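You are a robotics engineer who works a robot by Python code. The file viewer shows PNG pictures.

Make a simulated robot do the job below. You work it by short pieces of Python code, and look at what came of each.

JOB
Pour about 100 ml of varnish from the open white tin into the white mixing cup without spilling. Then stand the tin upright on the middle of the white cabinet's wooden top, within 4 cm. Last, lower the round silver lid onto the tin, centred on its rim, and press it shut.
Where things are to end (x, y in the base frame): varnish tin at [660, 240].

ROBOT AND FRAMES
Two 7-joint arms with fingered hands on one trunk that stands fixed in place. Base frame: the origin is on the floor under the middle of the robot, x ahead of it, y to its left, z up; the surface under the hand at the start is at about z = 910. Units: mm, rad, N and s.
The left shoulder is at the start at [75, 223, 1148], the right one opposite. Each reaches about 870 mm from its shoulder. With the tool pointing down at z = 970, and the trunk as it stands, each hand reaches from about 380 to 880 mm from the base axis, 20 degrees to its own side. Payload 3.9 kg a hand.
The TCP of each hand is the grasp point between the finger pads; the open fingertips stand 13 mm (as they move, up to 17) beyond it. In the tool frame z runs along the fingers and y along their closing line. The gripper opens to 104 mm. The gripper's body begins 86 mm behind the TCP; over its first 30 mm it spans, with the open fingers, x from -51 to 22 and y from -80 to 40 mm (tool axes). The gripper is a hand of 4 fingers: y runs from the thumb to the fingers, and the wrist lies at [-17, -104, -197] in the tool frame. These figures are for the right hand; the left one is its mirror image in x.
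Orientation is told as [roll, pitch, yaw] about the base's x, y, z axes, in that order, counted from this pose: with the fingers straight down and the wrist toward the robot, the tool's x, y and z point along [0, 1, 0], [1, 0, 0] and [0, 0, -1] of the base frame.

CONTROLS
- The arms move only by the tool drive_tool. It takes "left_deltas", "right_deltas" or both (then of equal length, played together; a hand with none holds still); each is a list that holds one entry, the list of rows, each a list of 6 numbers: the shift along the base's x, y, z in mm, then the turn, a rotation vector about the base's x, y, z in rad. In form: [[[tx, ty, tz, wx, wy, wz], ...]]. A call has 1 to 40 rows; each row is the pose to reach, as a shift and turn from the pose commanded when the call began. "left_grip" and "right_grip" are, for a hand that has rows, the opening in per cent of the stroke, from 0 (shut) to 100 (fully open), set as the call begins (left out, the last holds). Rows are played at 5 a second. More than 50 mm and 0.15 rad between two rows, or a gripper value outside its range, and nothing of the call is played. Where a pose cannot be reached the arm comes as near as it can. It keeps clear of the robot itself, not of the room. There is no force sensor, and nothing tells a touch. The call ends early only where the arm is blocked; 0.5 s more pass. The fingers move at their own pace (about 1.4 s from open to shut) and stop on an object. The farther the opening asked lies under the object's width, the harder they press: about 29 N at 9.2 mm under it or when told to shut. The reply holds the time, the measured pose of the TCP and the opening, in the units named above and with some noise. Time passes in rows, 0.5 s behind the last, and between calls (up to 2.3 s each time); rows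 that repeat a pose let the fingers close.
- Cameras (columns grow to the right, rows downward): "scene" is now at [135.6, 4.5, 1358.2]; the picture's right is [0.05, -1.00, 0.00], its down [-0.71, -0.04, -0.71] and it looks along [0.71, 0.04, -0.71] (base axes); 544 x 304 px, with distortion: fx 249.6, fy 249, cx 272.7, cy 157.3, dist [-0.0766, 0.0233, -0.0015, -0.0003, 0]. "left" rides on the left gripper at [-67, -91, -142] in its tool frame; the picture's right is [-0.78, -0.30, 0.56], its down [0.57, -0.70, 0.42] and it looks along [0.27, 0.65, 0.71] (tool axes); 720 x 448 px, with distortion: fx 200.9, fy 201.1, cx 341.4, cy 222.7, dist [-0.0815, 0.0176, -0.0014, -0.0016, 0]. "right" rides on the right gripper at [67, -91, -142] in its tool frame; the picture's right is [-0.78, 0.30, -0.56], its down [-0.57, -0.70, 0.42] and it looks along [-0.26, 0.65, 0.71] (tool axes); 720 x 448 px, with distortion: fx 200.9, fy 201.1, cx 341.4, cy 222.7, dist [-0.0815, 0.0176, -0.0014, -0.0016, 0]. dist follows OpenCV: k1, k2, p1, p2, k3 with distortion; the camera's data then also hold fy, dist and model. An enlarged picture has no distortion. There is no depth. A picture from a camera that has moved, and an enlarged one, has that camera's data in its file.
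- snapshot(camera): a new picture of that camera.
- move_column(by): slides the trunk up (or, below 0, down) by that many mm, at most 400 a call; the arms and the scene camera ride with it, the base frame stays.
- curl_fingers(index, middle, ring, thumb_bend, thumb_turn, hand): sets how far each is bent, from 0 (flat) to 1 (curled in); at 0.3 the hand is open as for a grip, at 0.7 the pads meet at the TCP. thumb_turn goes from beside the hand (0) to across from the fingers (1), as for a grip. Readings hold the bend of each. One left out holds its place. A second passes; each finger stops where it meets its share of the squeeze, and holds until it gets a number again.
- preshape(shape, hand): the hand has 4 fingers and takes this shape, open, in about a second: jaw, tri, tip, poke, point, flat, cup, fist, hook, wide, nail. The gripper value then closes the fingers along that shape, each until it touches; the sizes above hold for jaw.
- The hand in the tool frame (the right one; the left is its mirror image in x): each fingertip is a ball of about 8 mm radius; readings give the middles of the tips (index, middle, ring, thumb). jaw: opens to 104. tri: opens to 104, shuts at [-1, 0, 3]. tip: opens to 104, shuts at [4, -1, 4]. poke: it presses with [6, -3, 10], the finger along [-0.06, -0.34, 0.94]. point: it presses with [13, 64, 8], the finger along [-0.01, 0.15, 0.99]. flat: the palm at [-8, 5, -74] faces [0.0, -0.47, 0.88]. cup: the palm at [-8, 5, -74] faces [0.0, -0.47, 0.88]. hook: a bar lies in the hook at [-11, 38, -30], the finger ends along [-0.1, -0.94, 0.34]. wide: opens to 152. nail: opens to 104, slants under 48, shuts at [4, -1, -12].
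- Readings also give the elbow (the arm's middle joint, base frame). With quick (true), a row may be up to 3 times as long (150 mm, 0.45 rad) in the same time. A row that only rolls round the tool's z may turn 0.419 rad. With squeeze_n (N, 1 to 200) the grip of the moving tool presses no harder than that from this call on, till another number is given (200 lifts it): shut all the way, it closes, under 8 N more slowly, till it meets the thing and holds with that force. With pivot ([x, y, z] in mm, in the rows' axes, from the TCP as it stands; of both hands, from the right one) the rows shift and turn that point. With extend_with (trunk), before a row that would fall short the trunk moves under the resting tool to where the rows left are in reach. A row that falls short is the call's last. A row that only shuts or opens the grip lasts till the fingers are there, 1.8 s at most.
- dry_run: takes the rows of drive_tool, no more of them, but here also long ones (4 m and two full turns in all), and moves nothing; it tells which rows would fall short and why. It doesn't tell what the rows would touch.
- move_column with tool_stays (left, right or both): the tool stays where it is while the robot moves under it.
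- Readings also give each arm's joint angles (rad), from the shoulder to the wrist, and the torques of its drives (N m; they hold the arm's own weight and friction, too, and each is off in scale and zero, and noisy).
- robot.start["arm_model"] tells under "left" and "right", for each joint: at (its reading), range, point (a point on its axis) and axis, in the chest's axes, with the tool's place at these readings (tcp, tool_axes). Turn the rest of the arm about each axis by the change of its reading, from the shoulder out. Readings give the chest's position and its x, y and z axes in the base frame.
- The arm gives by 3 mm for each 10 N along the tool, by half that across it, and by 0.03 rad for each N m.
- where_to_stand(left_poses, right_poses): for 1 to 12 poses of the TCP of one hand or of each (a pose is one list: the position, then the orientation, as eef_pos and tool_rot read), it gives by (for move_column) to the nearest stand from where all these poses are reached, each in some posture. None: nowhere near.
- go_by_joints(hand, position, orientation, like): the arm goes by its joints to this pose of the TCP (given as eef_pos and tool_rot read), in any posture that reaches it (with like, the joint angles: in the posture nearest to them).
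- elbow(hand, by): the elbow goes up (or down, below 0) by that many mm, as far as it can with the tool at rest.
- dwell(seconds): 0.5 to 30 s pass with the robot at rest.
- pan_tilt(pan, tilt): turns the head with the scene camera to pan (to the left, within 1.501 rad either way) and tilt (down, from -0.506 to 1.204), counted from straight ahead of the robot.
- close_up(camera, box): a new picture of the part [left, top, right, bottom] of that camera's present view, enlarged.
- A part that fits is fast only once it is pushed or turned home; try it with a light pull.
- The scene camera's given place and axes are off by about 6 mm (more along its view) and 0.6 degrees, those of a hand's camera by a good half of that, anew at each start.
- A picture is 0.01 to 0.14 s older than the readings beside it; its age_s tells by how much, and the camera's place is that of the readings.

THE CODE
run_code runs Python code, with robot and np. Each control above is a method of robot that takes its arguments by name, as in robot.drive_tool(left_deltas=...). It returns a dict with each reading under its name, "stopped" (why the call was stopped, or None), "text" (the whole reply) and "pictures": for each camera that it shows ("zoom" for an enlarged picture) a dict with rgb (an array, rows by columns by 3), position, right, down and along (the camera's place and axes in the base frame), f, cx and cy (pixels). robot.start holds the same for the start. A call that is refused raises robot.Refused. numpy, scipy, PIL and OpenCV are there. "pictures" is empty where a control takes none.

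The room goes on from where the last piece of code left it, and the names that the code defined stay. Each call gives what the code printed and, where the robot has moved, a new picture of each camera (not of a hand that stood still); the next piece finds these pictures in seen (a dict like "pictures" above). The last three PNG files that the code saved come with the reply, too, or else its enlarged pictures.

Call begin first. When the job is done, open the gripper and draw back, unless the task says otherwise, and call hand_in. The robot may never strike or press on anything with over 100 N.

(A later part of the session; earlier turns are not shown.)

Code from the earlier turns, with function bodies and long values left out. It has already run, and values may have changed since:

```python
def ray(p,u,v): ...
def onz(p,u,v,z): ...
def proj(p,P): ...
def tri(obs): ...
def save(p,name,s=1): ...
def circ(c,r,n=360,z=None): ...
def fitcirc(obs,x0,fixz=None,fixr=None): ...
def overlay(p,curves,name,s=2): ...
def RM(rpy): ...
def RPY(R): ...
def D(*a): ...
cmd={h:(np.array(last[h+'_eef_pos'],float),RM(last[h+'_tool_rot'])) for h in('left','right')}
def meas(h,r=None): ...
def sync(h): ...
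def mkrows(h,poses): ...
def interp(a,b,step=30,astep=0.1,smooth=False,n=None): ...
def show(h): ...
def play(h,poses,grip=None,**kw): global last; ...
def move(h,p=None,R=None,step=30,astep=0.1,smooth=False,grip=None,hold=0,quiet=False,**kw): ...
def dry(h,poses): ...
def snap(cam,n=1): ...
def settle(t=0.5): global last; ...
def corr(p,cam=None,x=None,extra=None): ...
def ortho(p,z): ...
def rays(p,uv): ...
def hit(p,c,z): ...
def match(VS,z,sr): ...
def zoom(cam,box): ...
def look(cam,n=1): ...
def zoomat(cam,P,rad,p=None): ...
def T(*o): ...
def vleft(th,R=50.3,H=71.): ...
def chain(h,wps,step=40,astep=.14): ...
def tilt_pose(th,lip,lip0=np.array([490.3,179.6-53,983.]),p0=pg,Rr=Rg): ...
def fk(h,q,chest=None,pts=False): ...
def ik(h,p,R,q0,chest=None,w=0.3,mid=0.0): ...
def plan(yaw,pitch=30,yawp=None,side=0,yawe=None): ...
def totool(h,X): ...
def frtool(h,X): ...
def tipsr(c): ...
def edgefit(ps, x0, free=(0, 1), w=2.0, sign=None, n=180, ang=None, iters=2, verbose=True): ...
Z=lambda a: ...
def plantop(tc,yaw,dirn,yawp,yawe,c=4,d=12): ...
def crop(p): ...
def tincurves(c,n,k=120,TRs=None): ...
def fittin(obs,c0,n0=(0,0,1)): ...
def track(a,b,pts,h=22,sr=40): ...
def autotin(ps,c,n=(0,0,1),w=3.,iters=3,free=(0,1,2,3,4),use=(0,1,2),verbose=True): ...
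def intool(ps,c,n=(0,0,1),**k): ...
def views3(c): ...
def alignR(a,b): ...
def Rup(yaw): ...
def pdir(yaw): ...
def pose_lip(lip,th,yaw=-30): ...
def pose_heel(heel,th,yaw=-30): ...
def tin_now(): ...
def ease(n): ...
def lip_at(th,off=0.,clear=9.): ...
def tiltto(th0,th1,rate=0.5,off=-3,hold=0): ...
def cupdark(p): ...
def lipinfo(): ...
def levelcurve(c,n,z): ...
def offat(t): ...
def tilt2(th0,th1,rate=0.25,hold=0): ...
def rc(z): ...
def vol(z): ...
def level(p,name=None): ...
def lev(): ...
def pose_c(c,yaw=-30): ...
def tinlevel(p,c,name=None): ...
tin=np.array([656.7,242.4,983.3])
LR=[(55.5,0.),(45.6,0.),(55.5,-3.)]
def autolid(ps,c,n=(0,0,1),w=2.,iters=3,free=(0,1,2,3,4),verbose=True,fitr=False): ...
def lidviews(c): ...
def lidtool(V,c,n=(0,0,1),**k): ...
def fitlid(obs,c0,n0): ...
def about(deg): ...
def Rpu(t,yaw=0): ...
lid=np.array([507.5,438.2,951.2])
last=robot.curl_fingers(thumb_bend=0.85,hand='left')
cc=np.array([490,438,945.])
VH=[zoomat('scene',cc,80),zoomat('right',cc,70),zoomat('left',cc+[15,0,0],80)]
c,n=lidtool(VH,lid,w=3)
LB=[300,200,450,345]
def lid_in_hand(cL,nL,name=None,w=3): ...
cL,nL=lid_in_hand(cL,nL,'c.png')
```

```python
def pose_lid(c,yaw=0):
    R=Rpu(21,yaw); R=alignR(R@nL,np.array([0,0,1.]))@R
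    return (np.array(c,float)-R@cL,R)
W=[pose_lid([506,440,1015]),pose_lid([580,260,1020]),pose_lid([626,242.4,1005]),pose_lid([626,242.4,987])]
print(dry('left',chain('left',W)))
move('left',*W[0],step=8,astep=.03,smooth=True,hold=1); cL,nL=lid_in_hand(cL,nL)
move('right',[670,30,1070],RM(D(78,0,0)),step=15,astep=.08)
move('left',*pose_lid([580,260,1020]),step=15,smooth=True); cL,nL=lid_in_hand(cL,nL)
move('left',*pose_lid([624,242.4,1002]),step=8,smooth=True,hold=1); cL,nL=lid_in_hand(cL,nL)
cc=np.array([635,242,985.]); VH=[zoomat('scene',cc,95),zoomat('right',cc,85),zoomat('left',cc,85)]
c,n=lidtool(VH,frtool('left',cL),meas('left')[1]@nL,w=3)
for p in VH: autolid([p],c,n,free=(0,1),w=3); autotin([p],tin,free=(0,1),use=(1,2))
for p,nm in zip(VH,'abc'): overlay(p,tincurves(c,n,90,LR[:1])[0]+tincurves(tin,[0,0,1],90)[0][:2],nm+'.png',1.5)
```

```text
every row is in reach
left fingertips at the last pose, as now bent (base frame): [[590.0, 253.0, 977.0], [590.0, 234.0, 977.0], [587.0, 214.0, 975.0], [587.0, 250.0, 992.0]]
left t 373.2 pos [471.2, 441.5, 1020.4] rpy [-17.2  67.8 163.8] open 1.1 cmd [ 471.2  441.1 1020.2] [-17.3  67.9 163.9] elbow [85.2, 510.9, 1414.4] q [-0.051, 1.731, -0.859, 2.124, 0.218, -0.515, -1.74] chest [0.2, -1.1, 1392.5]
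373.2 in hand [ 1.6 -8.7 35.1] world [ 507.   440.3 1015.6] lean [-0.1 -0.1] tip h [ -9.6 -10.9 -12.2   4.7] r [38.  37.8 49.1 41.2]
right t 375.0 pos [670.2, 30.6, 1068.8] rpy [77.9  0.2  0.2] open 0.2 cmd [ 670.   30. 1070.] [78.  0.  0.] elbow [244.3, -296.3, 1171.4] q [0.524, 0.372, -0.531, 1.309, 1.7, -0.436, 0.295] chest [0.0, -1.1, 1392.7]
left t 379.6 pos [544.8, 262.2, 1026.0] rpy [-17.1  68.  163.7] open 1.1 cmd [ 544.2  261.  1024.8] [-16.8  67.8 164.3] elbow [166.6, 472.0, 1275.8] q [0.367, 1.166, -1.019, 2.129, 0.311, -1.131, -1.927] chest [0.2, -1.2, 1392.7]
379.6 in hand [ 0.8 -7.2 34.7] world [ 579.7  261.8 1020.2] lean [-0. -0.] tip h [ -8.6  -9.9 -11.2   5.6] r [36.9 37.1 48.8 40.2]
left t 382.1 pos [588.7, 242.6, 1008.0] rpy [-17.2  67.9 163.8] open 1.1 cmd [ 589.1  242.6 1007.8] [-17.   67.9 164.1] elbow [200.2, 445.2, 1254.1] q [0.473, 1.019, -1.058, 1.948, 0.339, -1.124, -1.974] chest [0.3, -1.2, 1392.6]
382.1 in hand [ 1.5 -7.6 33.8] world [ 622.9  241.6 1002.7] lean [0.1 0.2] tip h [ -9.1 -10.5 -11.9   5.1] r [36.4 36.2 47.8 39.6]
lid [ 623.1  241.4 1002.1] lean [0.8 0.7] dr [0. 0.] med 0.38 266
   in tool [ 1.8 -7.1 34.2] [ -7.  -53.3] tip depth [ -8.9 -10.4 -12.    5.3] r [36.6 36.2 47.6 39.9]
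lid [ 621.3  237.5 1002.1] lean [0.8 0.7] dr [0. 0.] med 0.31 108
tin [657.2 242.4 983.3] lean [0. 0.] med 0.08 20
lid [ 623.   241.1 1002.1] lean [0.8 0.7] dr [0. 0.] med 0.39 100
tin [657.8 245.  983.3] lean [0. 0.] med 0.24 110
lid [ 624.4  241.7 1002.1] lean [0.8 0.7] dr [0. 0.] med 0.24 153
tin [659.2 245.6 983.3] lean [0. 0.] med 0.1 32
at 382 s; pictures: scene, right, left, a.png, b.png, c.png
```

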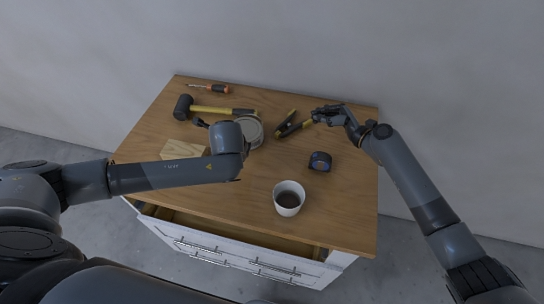

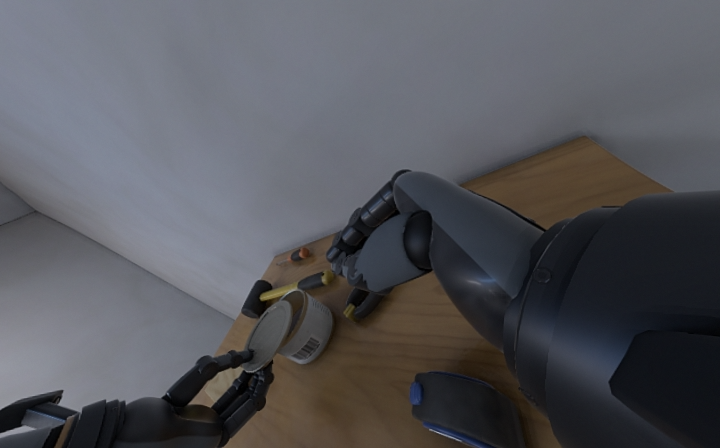

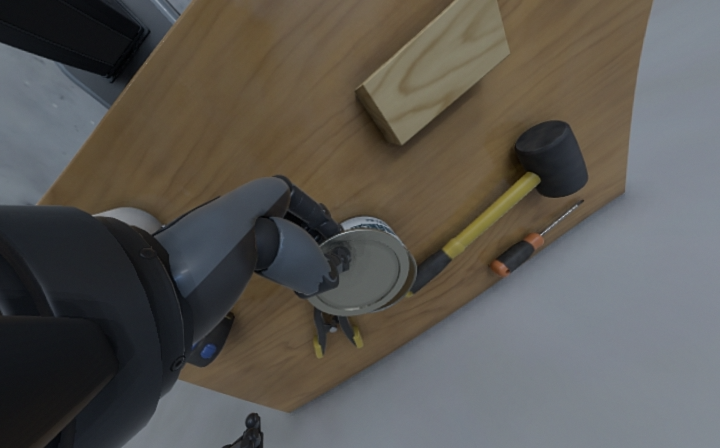

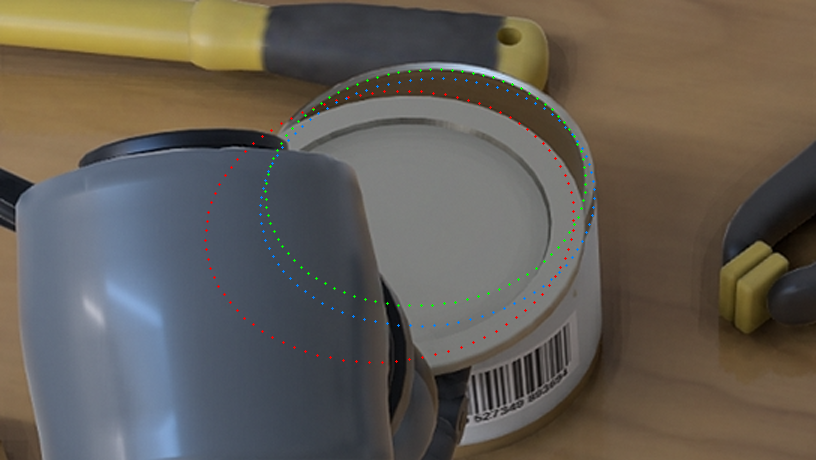

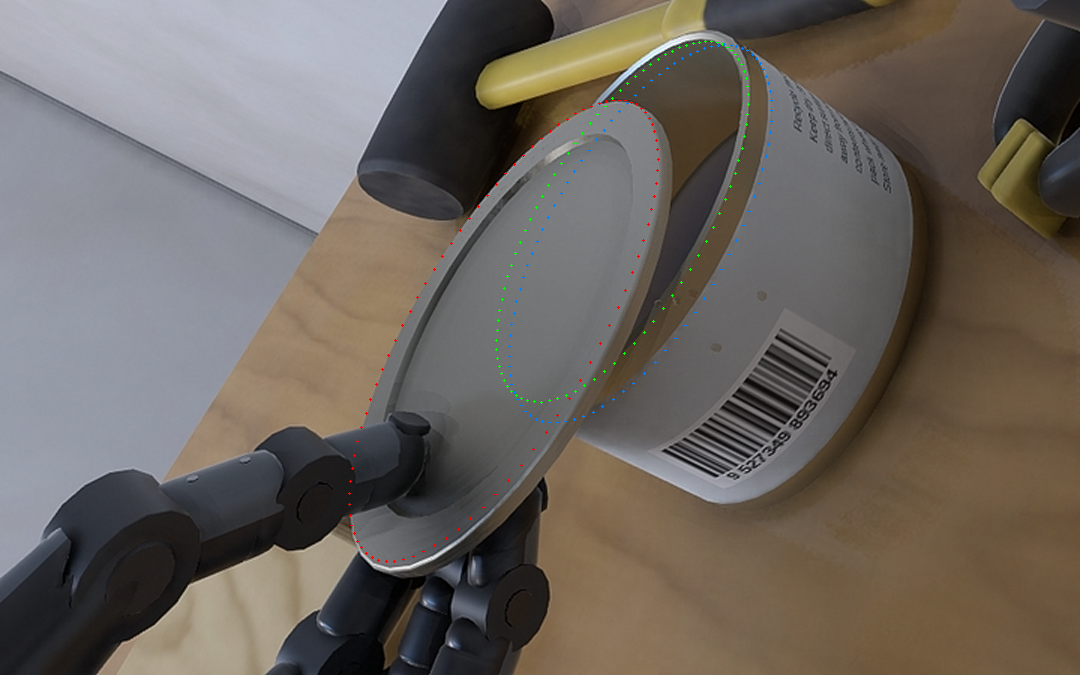

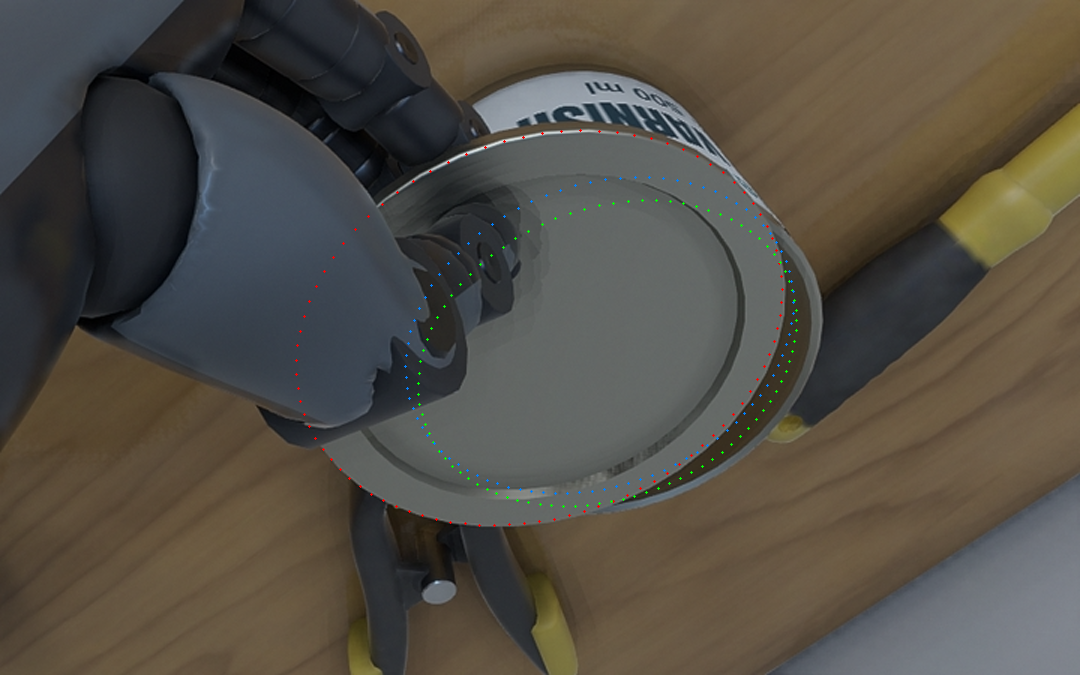

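```python
def rel(VH,c,n):
    out=[]
    for p in VH:
        a,_=autolid([p],c,n,free=(0,1),w=4,verbose=False,iters=4); b,_=autotin([p],tin,free=(0,1),use=(1,2),w=4,verbose=False,iters=4)
        out.append((a-b)[:2]); print('  ',p['cam'],'lid',a[:2].round(1),'tin',b[:2].round(1),'diff',(a-b)[:2].round(1))
    return np.array(out)
p0=cmd['left'][0].copy()
move('left',p0+[4,4,-10],step=2.5,smooth=True,hold=1); cL,nL=lid_in_hand(cL,nL)
F=frtool('left',last['left_fingertips']); print(np.hypot(*(F[:,:2]-[657.5,244]).T).round(1))
save(zoomat('right',[620,242,980],50),'a.png',1.5)
move('left',p0+[4,4,-14.5],step=1.5,hold=1); cL,nL=lid_in_hand(cL,nL); print(last['left_fingertips'])
VH=[zoomat('scene',cc,95),zoomat('right',cc,85),zoomat('left',cc,85)]
c,n=lidtool(VH,frtool('left',cL),meas('left')[1]@nL,w=3); rel(VH,c,n)
save(zoomat('right',[620,242,980],50),'b.png',1.5); save(VH[1],'c.png',1.5)
```

```text
left t 384.0 pos [593.9, 247.1, 997.6] rpy [-17.2  67.9 163.8] open 1.1 cmd [593.1 246.6 997.8] [-17.   67.9 164.1] elbow [200.0, 443.7, 1248.1] q [0.473, 1.005, -1.066, 1.904, 0.332, -1.093, -1.977] chest [0.3, -1.2, 1392.7]
384.0 in hand [ 1.8 -8.  34.6] world [629.  245.8 992.3] lean [0.2 0.1] tip h [ -9.3 -10.6 -12.    5. ] r [37.4 37.  48.3 40.6]
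[65.5 65.  72.8 69. ]
left t 385.1 pos [593.5, 247.0, 993.8] rpy [-17.4  68.  163.6] open 0.9 cmd [593.1 246.6 993.3] [-17.   67.9 164.1] elbow [198.6, 443.1, 1246.8] q [0.469, 1.0, -1.07, 1.894, 0.323, -1.086, -1.976] chest [-0.1, -1.3, 1392.7]
385.1 in hand [ 1.3 -8.7 33.2] world [627.5 246.  989.8] lean [-1.9  0. ] tip h [ -9.3 -10.6 -11.9   5. ] r [36.5 36.4 48.  39.3]
[[-7.7, 14.6, 4.9], [10.9, 14.0, 4.3], [31.0, 14.3, 1.0], [-5.6, 2.5, -4.2]]
lid [628.  245.8 989.4] lean [-2.2  0.1] dr [0. 0.] med 0.18 227
   in tool [ 1.6 -8.5 33.8] [ -6.5 -52.3] tip depth [ -8.7 -10.  -11.3   5.7] r [37.1 36.9 48.3 39.8]
   scene lid [624.8 241.8] tin [657.4 242.2] diff [-32.6  -0.4]
   right lid [626.2 242.7] tin [657.9 244.8] diff [-31.7  -2.1]
   left lid [628.1 245.8] tin [659.2 244.8] diff [-31.1   1. ]
at 386 s; pictures: scene, left, a.png, b.png, c.png
```

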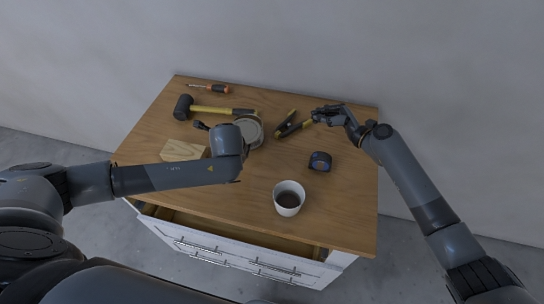

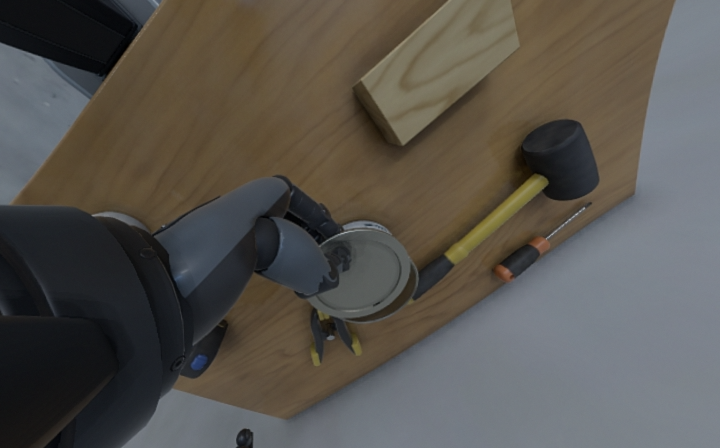

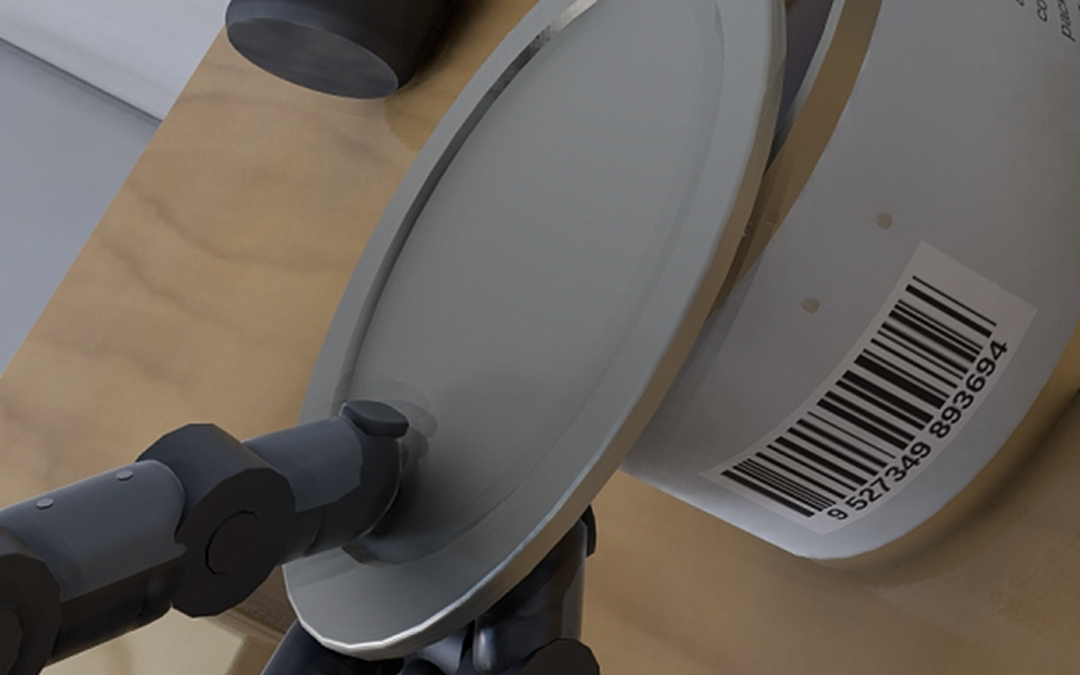

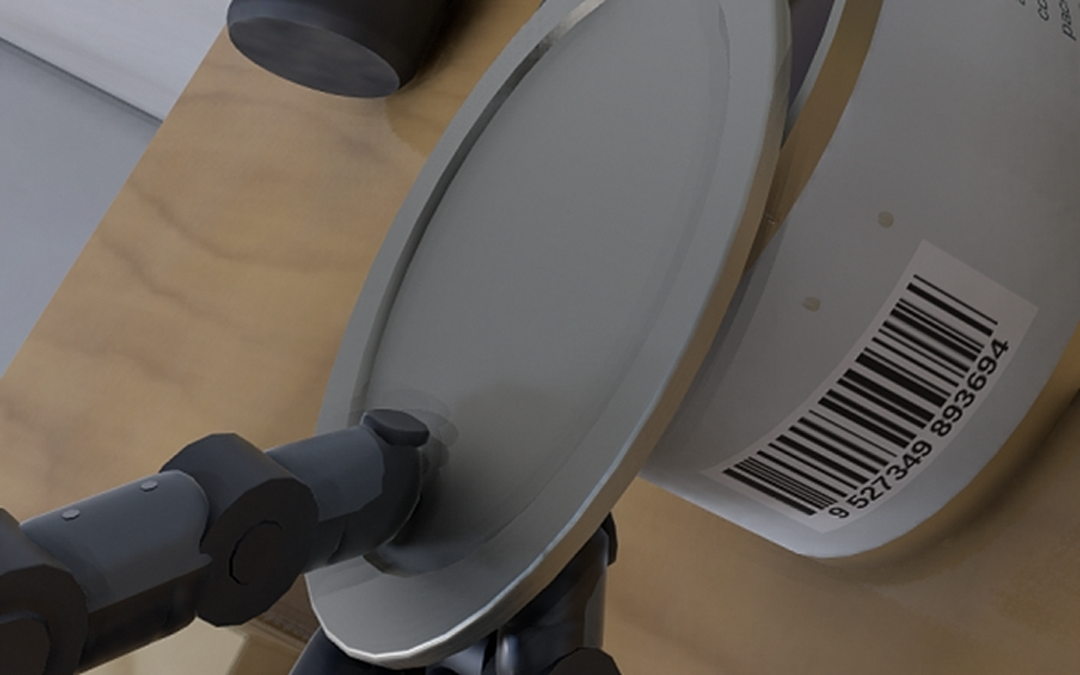

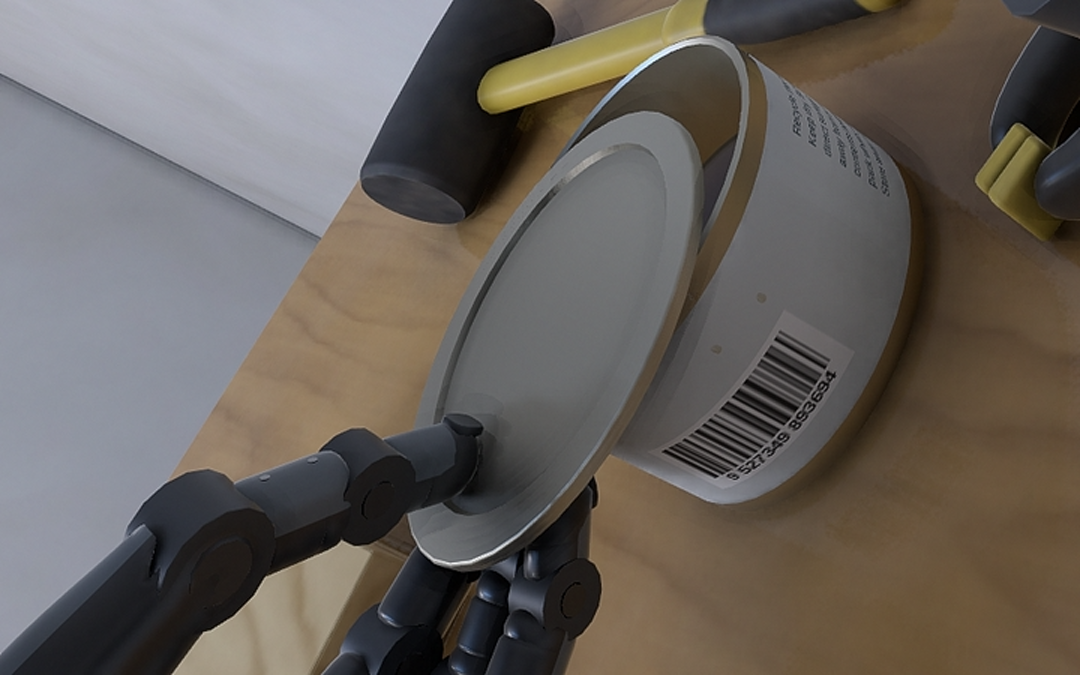

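```python
last=robot.curl_fingers(thumb_bend=0.66,hand='left'); print(last['left_fingertips'])
last=robot.curl_fingers(thumb_bend=0.45,hand='left'); print(last['left_fingertips'])
p1=cmd['left'][0].copy()
move('left',p1+[0,0,-5],step=1.5,hold=1)
move('left',p1+[-40,0,-6],step=5,smooth=True,hold=1)
F=frtool('left',last['left_fingertips']); print(F.round(1))
VH=[zoomat('scene',cc,95),zoomat('right',cc,85),zoomat('left',cc,85)]
c,n=autolid(VH,[626,243,987.7],w=4,iters=4); rel(VH,[626,243,987.7],[0,0,1])
for p,nm in zip(VH,'abc'): save(p,nm+'.png',1.5)
```

```text
[[-8.6, 15.7, 5.1], [10.9, 14.0, 4.3], [30.7, 12.4, 0.9], [-6.5, 0.2, -2.6]]
[[-7.6, 14.8, 5.8], [11.2, 12.4, 4.4], [30.7, 12.4, 0.9], [-2.6, -22.8, 0.8]]
left t 389.3 pos [592.5, 247.3, 988.1] rpy [-17.1  68.  163.8] open 41.3 cmd [593.1 246.6 988.3] [-17.   67.9 164.1] elbow [200.4, 440.5, 1244.7] q [0.466, 0.991, -1.077, 1.881, 0.314, -1.079, -1.972] chest [0.2, -1.2, 1392.6]
left t 392.2 pos [554.3, 245.8, 988.3] rpy [-17.1  68.  163.8] open 42.4 cmd [553.1 246.6 987.3] [-17.   67.9 164.1] elbow [178.7, 456.6, 1249.2] q [0.386, 1.054, -1.082, 2.002, 0.243, -1.101, -1.909] chest [0.2, -1.2, 1392.6]
[[ 554.4  255.1  973.3]
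 [ 553.9  236.1  974. ]
 [ 550.5  216.6  973.1]
 [ 571.7  240.8 1024.1]]
lid [626.7 240.3 988.6] lean [-0.3 -0.4] dr [0. 0.] med 0.35 332
   scene lid [627.  240.6] tin [657.2 242.4] diff [-30.3  -1.8]
   right lid [627.7 243. ] tin [658.  244.7] diff [-30.3  -1.7]
   left lid [632.5 244.3] tin [661.2 246.2] diff [-28.7  -1.8]
at 392 s; pictures: scene, left, a.png, b.png, c.png
```

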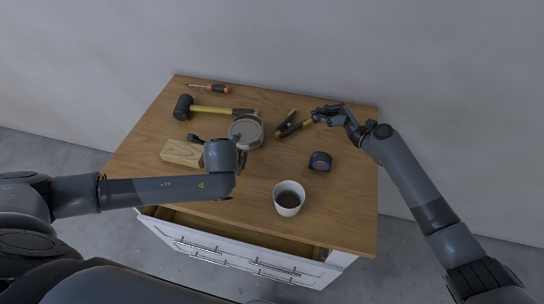

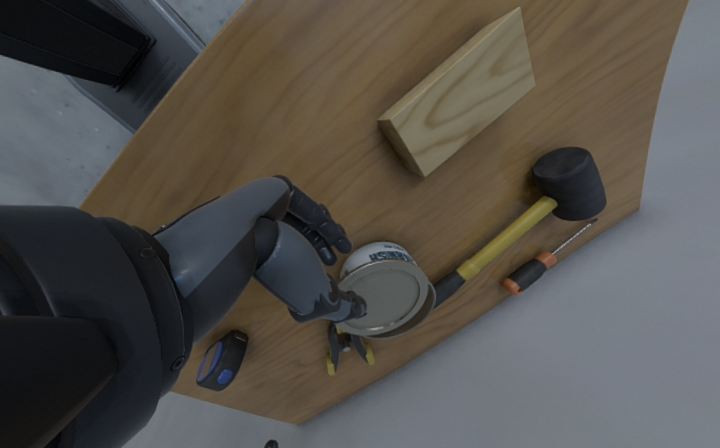

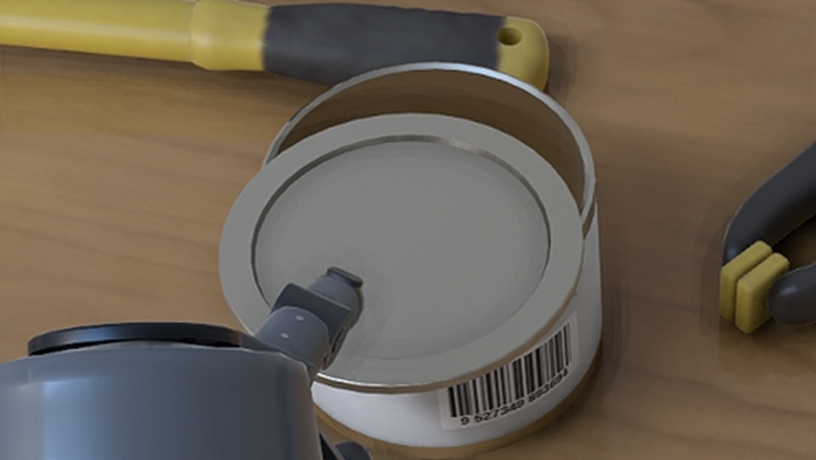

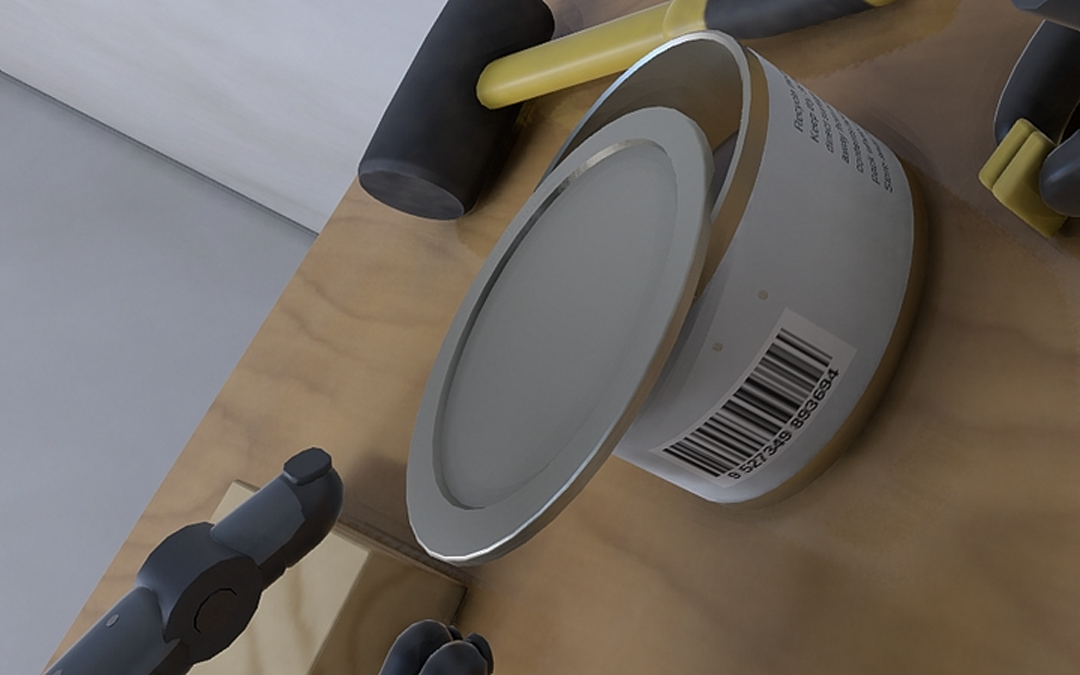

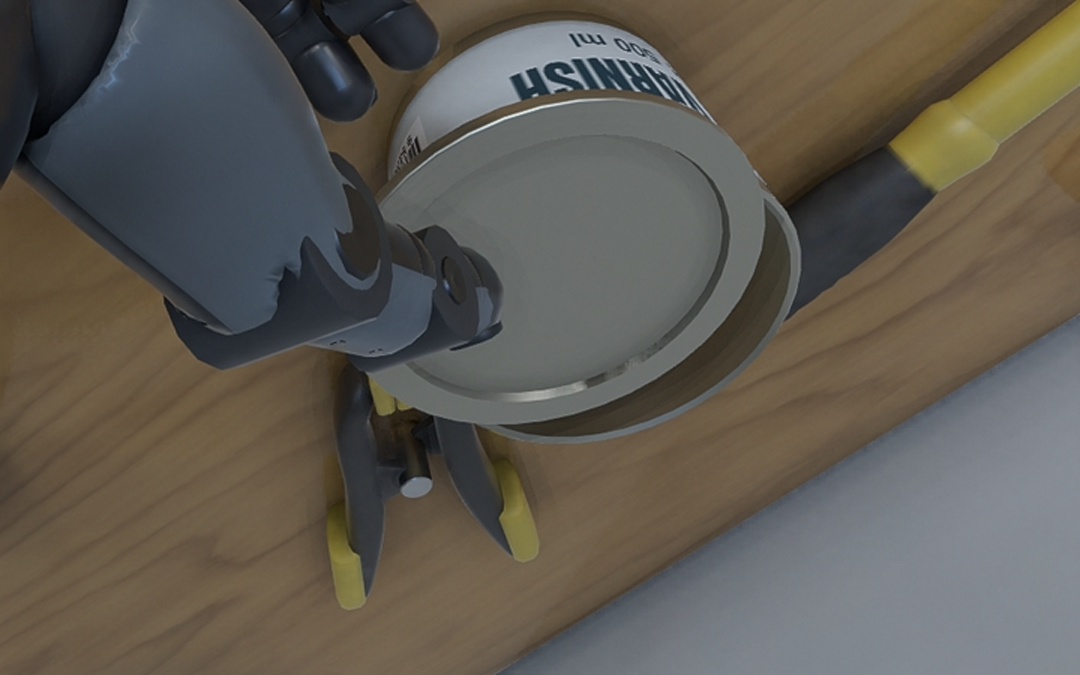

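```python
def tipmid():
    F=frtool('left',last['left_fingertips']); return F[:2].mean(0)
tm=np.array(last['left_fingertips'])[:2].mean(0); Rp=cmd['left'][1]
def tipsto(X,step=2.5,**k): 
    ok=move('left',np.array(X,float)-Rp@tm,Rp,step=step,quiet=True,**k); print('tips',tipmid().round(1)); return ok
tipsto([553,243.3,986.7],step=4,hold=1)
tipsto([562,243.3,986.7],hold=1)
save(zoomat('right',[580,242,985],40),'a.png',1.5)
tipsto([583,244.6,986.7],step=2,hold=2)
cc=np.array([645,243,985.]); VH=[zoomat('scene',cc,85),zoomat('right',cc,80),zoomat('left',cc,80)]
c,n=autolid(VH,[645,243,987.7],w=5,iters=5); rel(VH,[c[0],c[1],987.7],[0,0,1])
save(VH[0],'b.png',1.5); save(VH[1],'c.png',1.5)
```

```text
tips [552.  243.3 986.2]
tips [563.  243.3 986.6]
tips [583.4 245.8 986.4]
lid [645.7 241.7 989.5] lean [-0.2 -0. ] dr [0. 0.] med 0.3 298
   scene lid [646.2 242.5] tin [657.9 242. ] diff [-11.7   0.5]
   right lid [646.8 245.7] tin [657.7 245.1] diff [-11.    0.7]
   left lid [646.7 241.4] tin [660.4 246.6] diff [-13.6  -5.2]
at 397 s; pictures: scene, left, a.png, b.png, c.png
```

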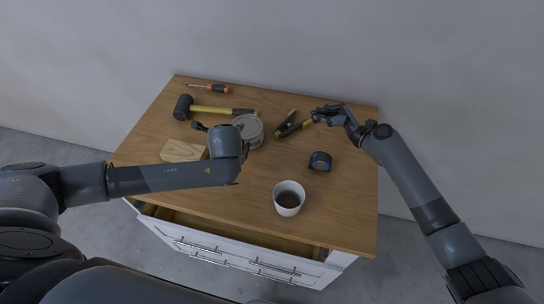

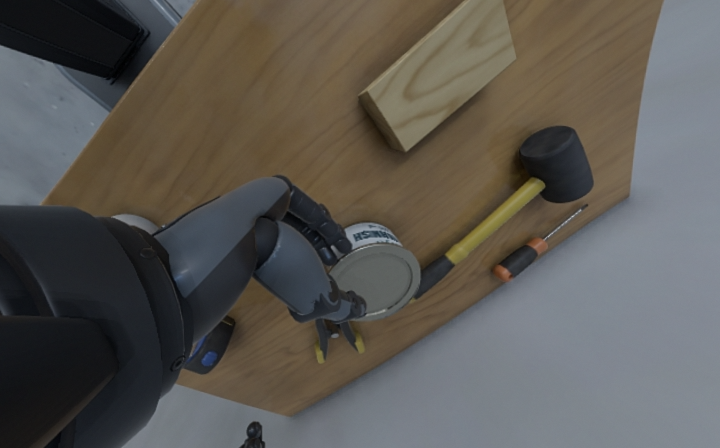

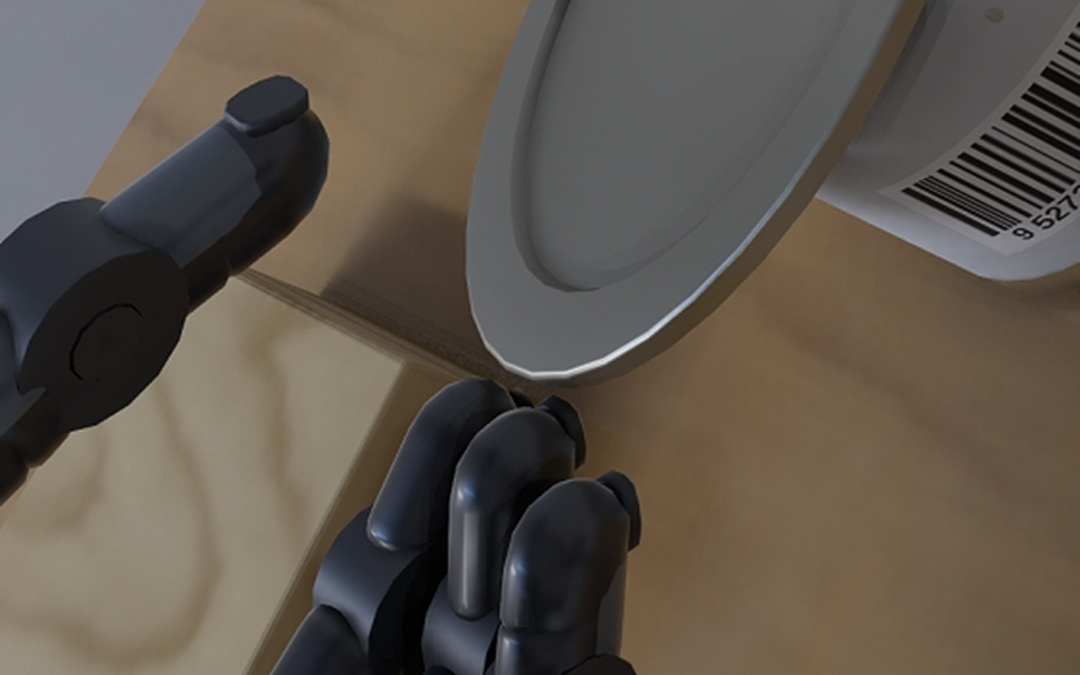

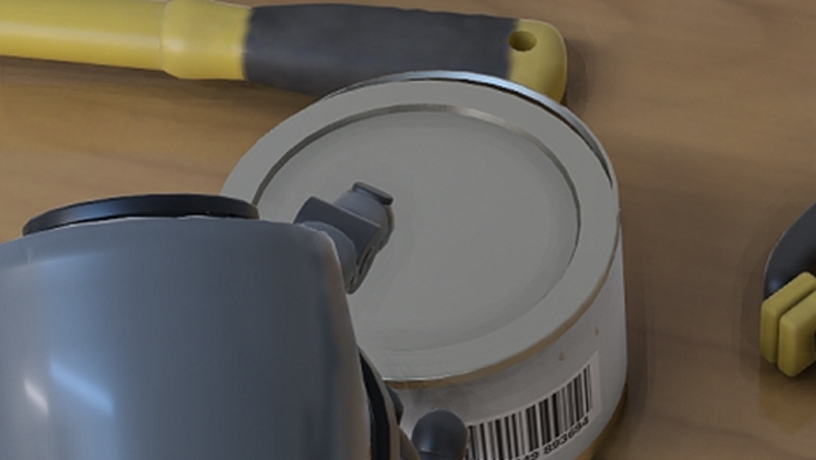

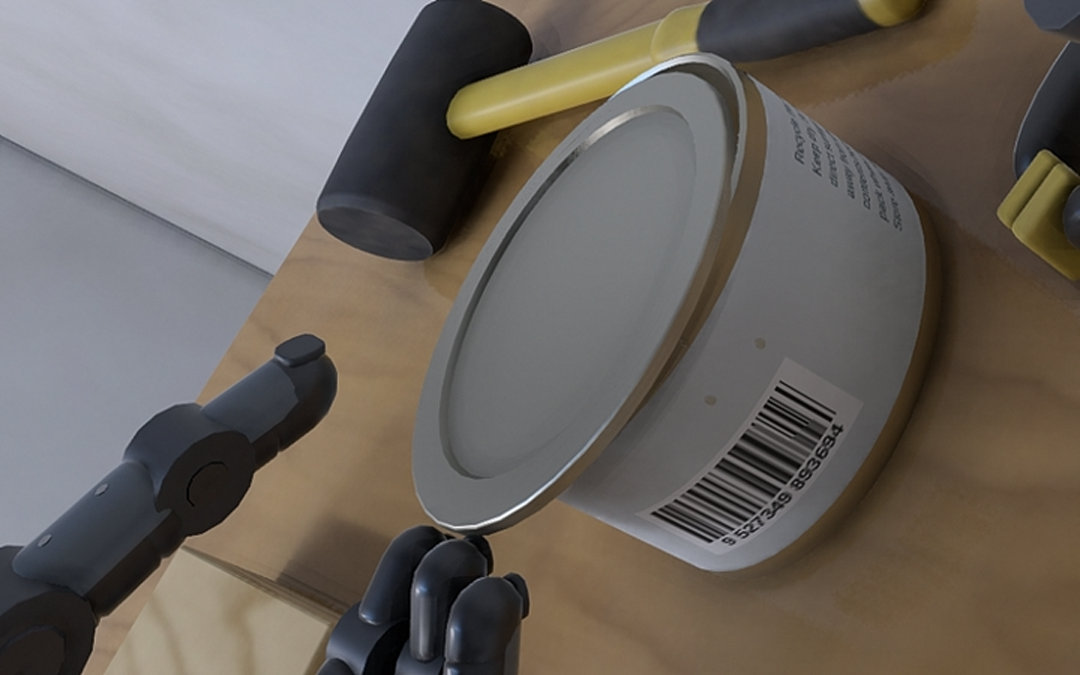

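```python
def relz(VH,c0):
    out=[]
    for p in VH:
        b,_=autotin([p],tin,free=(0,1),use=(1,2),w=3,verbose=False,iters=3)
        a,_=autolid([p],[b[0]+c0[0],b[1]+c0[1],987.7],free=(0,1),w=3,verbose=False,iters=4)
        out.append((p,a,b)); print('  ',p['cam'],'lid',a[:2].round(1),'tin',b[:2].round(1),'diff',(a-b)[:2].round(1))
    return out
tipsto([592,244.6,987.3],step=1.5,hold=2)
cc=np.array([655,243,975.]); VH=[zoomat('scene',cc,80),zoomat('right',cc,75),zoomat('left',cc,80)]
o=relz(VH,[-2.5,0])
for (p,a,b),nm in zip(o,'abc'): overlay(p,tincurves(a,[0,0,1],90,LR[:2])[0]+tincurves(b,[0,0,1],90)[0][1:],nm+'.png',1.5)
```

```text
tips [592.  245.2 986.3]
   scene lid [654.6 243. ] tin [656.7 242.1] diff [-2.1  0.9]
   right lid [655.3 246.3] tin [657.7 245. ] diff [-2.4  1.3]
   left lid [658.3 247.2] tin [659.4 245.9] diff [-1.1  1.3]
at 399 s; pictures: scene, left, a.png, b.png, c.png
```

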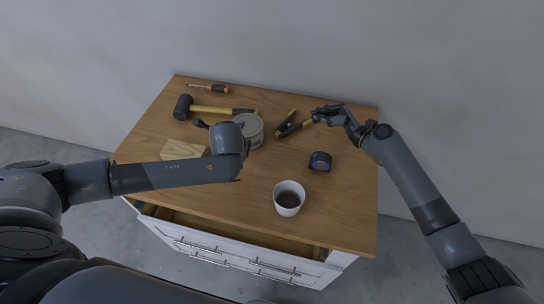

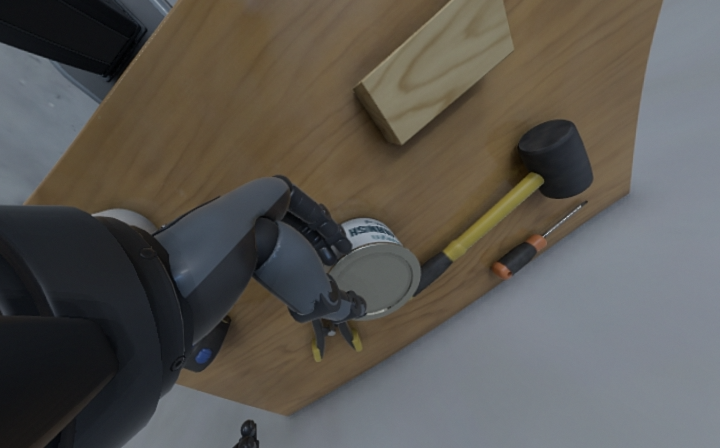

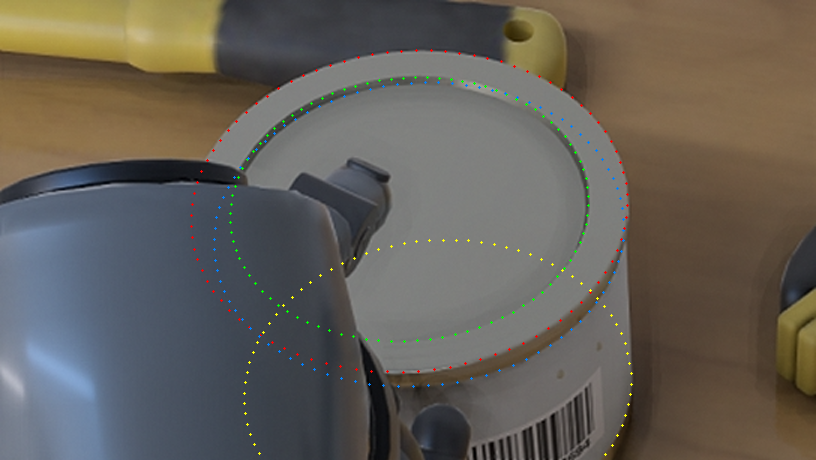

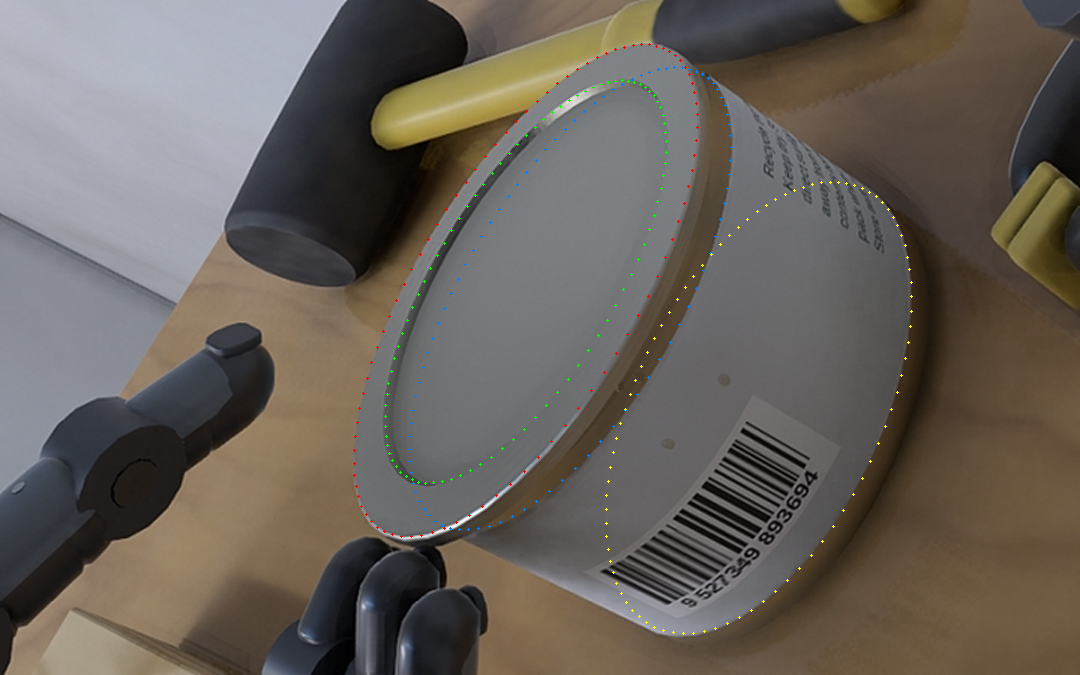

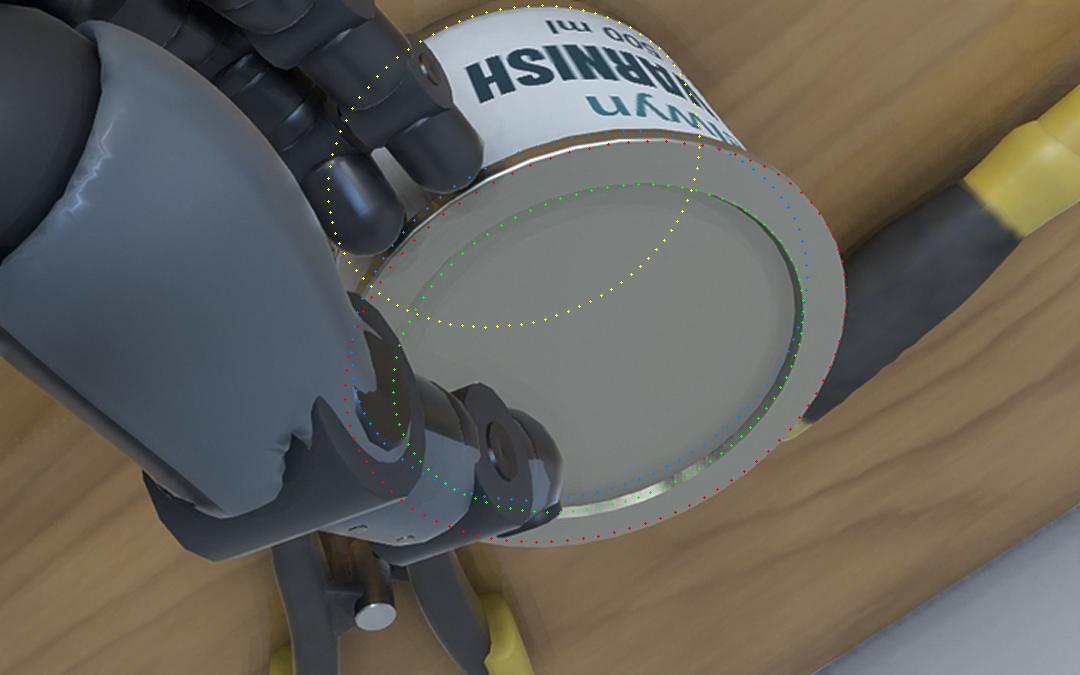

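```python
tipsto([594.2,243.4,987.3],step=0.8,hold=2)
VH=[zoomat('scene',cc,80),zoomat('right',cc,75)]; o=relz(VH,[0,0])
```

```text
tips [594.  242.1 987.9]
   scene lid [657.1 243. ] tin [656.9 242. ] diff [0.2 1. ]
   right lid [658.  246.2] tin [657.7 244.9] diff [0.3 1.3]
at 400 s; pictures: scene, 745_zoom.png, 747_zoom.png
```

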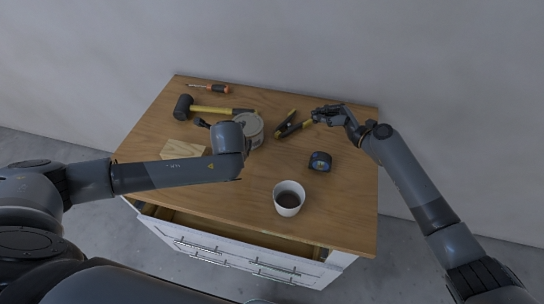

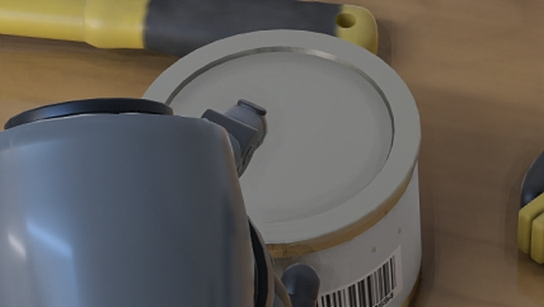

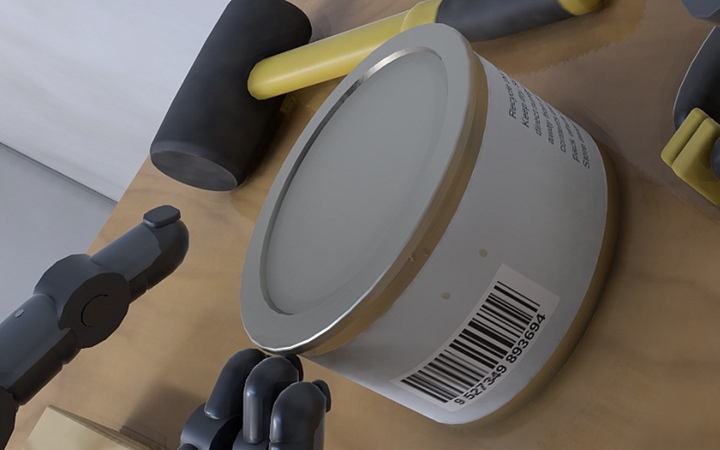

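```python
tipsto([570,243.4,987.3],step=5,smooth=True)
move('left',cmd['left'][0]+[-20,0,70],step=15,smooth=True)
move('left',[520,380,1150],step=25,smooth=True)
hp=np.array([540,380,1170.]); hR=RM(D(0,0,-20))
ql=ik('left',hp,hR,np.array([0.1,1.1,0,2.0,1.1,-1.2,0.1]),w=.3,mid=2); print(ql)
last=robot.go_by_joints(hand='left',position=list(map(float,hp)),orientation=list(map(float,RPY(hR))),like=list(map(float,ql[0])))
print(last['stopped']); cmd['left']=(hp,hR); show('left')
last=robot.preshape(shape='fist',hand='left'); settle(.5); print(last['left_fingertips'],last['left_bend'])
move('left',[690,350,1030],RM(D(-35,10,-10)),hold=2)
VH=[zoomat('scene',cc,85),zoomat('right',cc,75),zoomat('left',cc,80)]
o=relz(VH,[0,1])
for (p,a,b),nm in zip(o,'abc'): overlay(p,tincurves(a,[0,0,1],90,LR[:2])[0]+tincurves(b,[0,0,1],90)[0][1:],nm+'.png',1.5)
```

```text
tips [569.5 244.6 986.6]
left t 404.2 pos [551.0, 243.4, 1073.4] rpy [-17.1  68.  163.8] open 42.4 cmd [ 550.2  243.6 1071.9] [-17.   67.9 164.1] elbow [181.7, 473.7, 1284.2] q [0.436, 1.18, -0.976, 2.222, 0.41, -1.246, -1.941] chest [0.2, -1.3, 1392.0]
left t 406.9 pos [521.4, 379.4, 1149.4] rpy [-17.1  68.  163.8] open 42.4 cmd [ 520.  380. 1150.] [-17.   67.9 164.1] elbow [100.9, 500.5, 1468.4] q [0.232, 1.885, -0.723, 2.384, 0.766, -0.771, -1.976] chest [0.3, -1.2, 1392.0]
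(array([ 0.02721149,  1.35030078, -0.01244689,  2.03738255,  1.29670353,
       -1.04094575,  0.13729283]), np.float64(0.0019934284528324493), np.float64(0.47588744617655365))
None
left t 409.7 pos [540.6, 379.6, 1168.8] rpy [  0.    0.1 -20. ] open 42.4 cmd [ 540.  380. 1170.] [  0.   0. -20.] elbow [105.6, 506.9, 1332.5] q [0.033, 1.374, -0.024, 2.04, 1.309, -1.03, 0.148] chest [0.1, 0.1, 1389.9]
[[-7.7, -5.6, -55.5], [11.3, -6.6, -55.9], [30.0, -9.7, -61.3], [-22.3, 16.8, -17.6]] [1.0, 1.0, 1.0, 0.84, 0.83]
left t 414.4 pos [689.4, 352.1, 1030.5] rpy [-34.8  10.2  -9.9] open 95.8 cmd [ 690.  350. 1030.] [-35.  10. -10.] elbow [331.9, 344.0, 1305.8] q [0.983, 0.663, -0.403, 0.415, 1.55, -1.203, -0.332] chest [1.1, -0.3, 1392.7]
   scene lid [657.5 242.5] tin [657.3 241.5] diff [0.2 1. ]
   right lid [658.4 244.5] tin [658.3 243.5] diff [0.1 1. ]
   left lid [657.3 243.9] tin [656.8 243.3] diff [0.5 0.6]
at 414 s; pictures: scene, left, a.png, b.png, c.png
```

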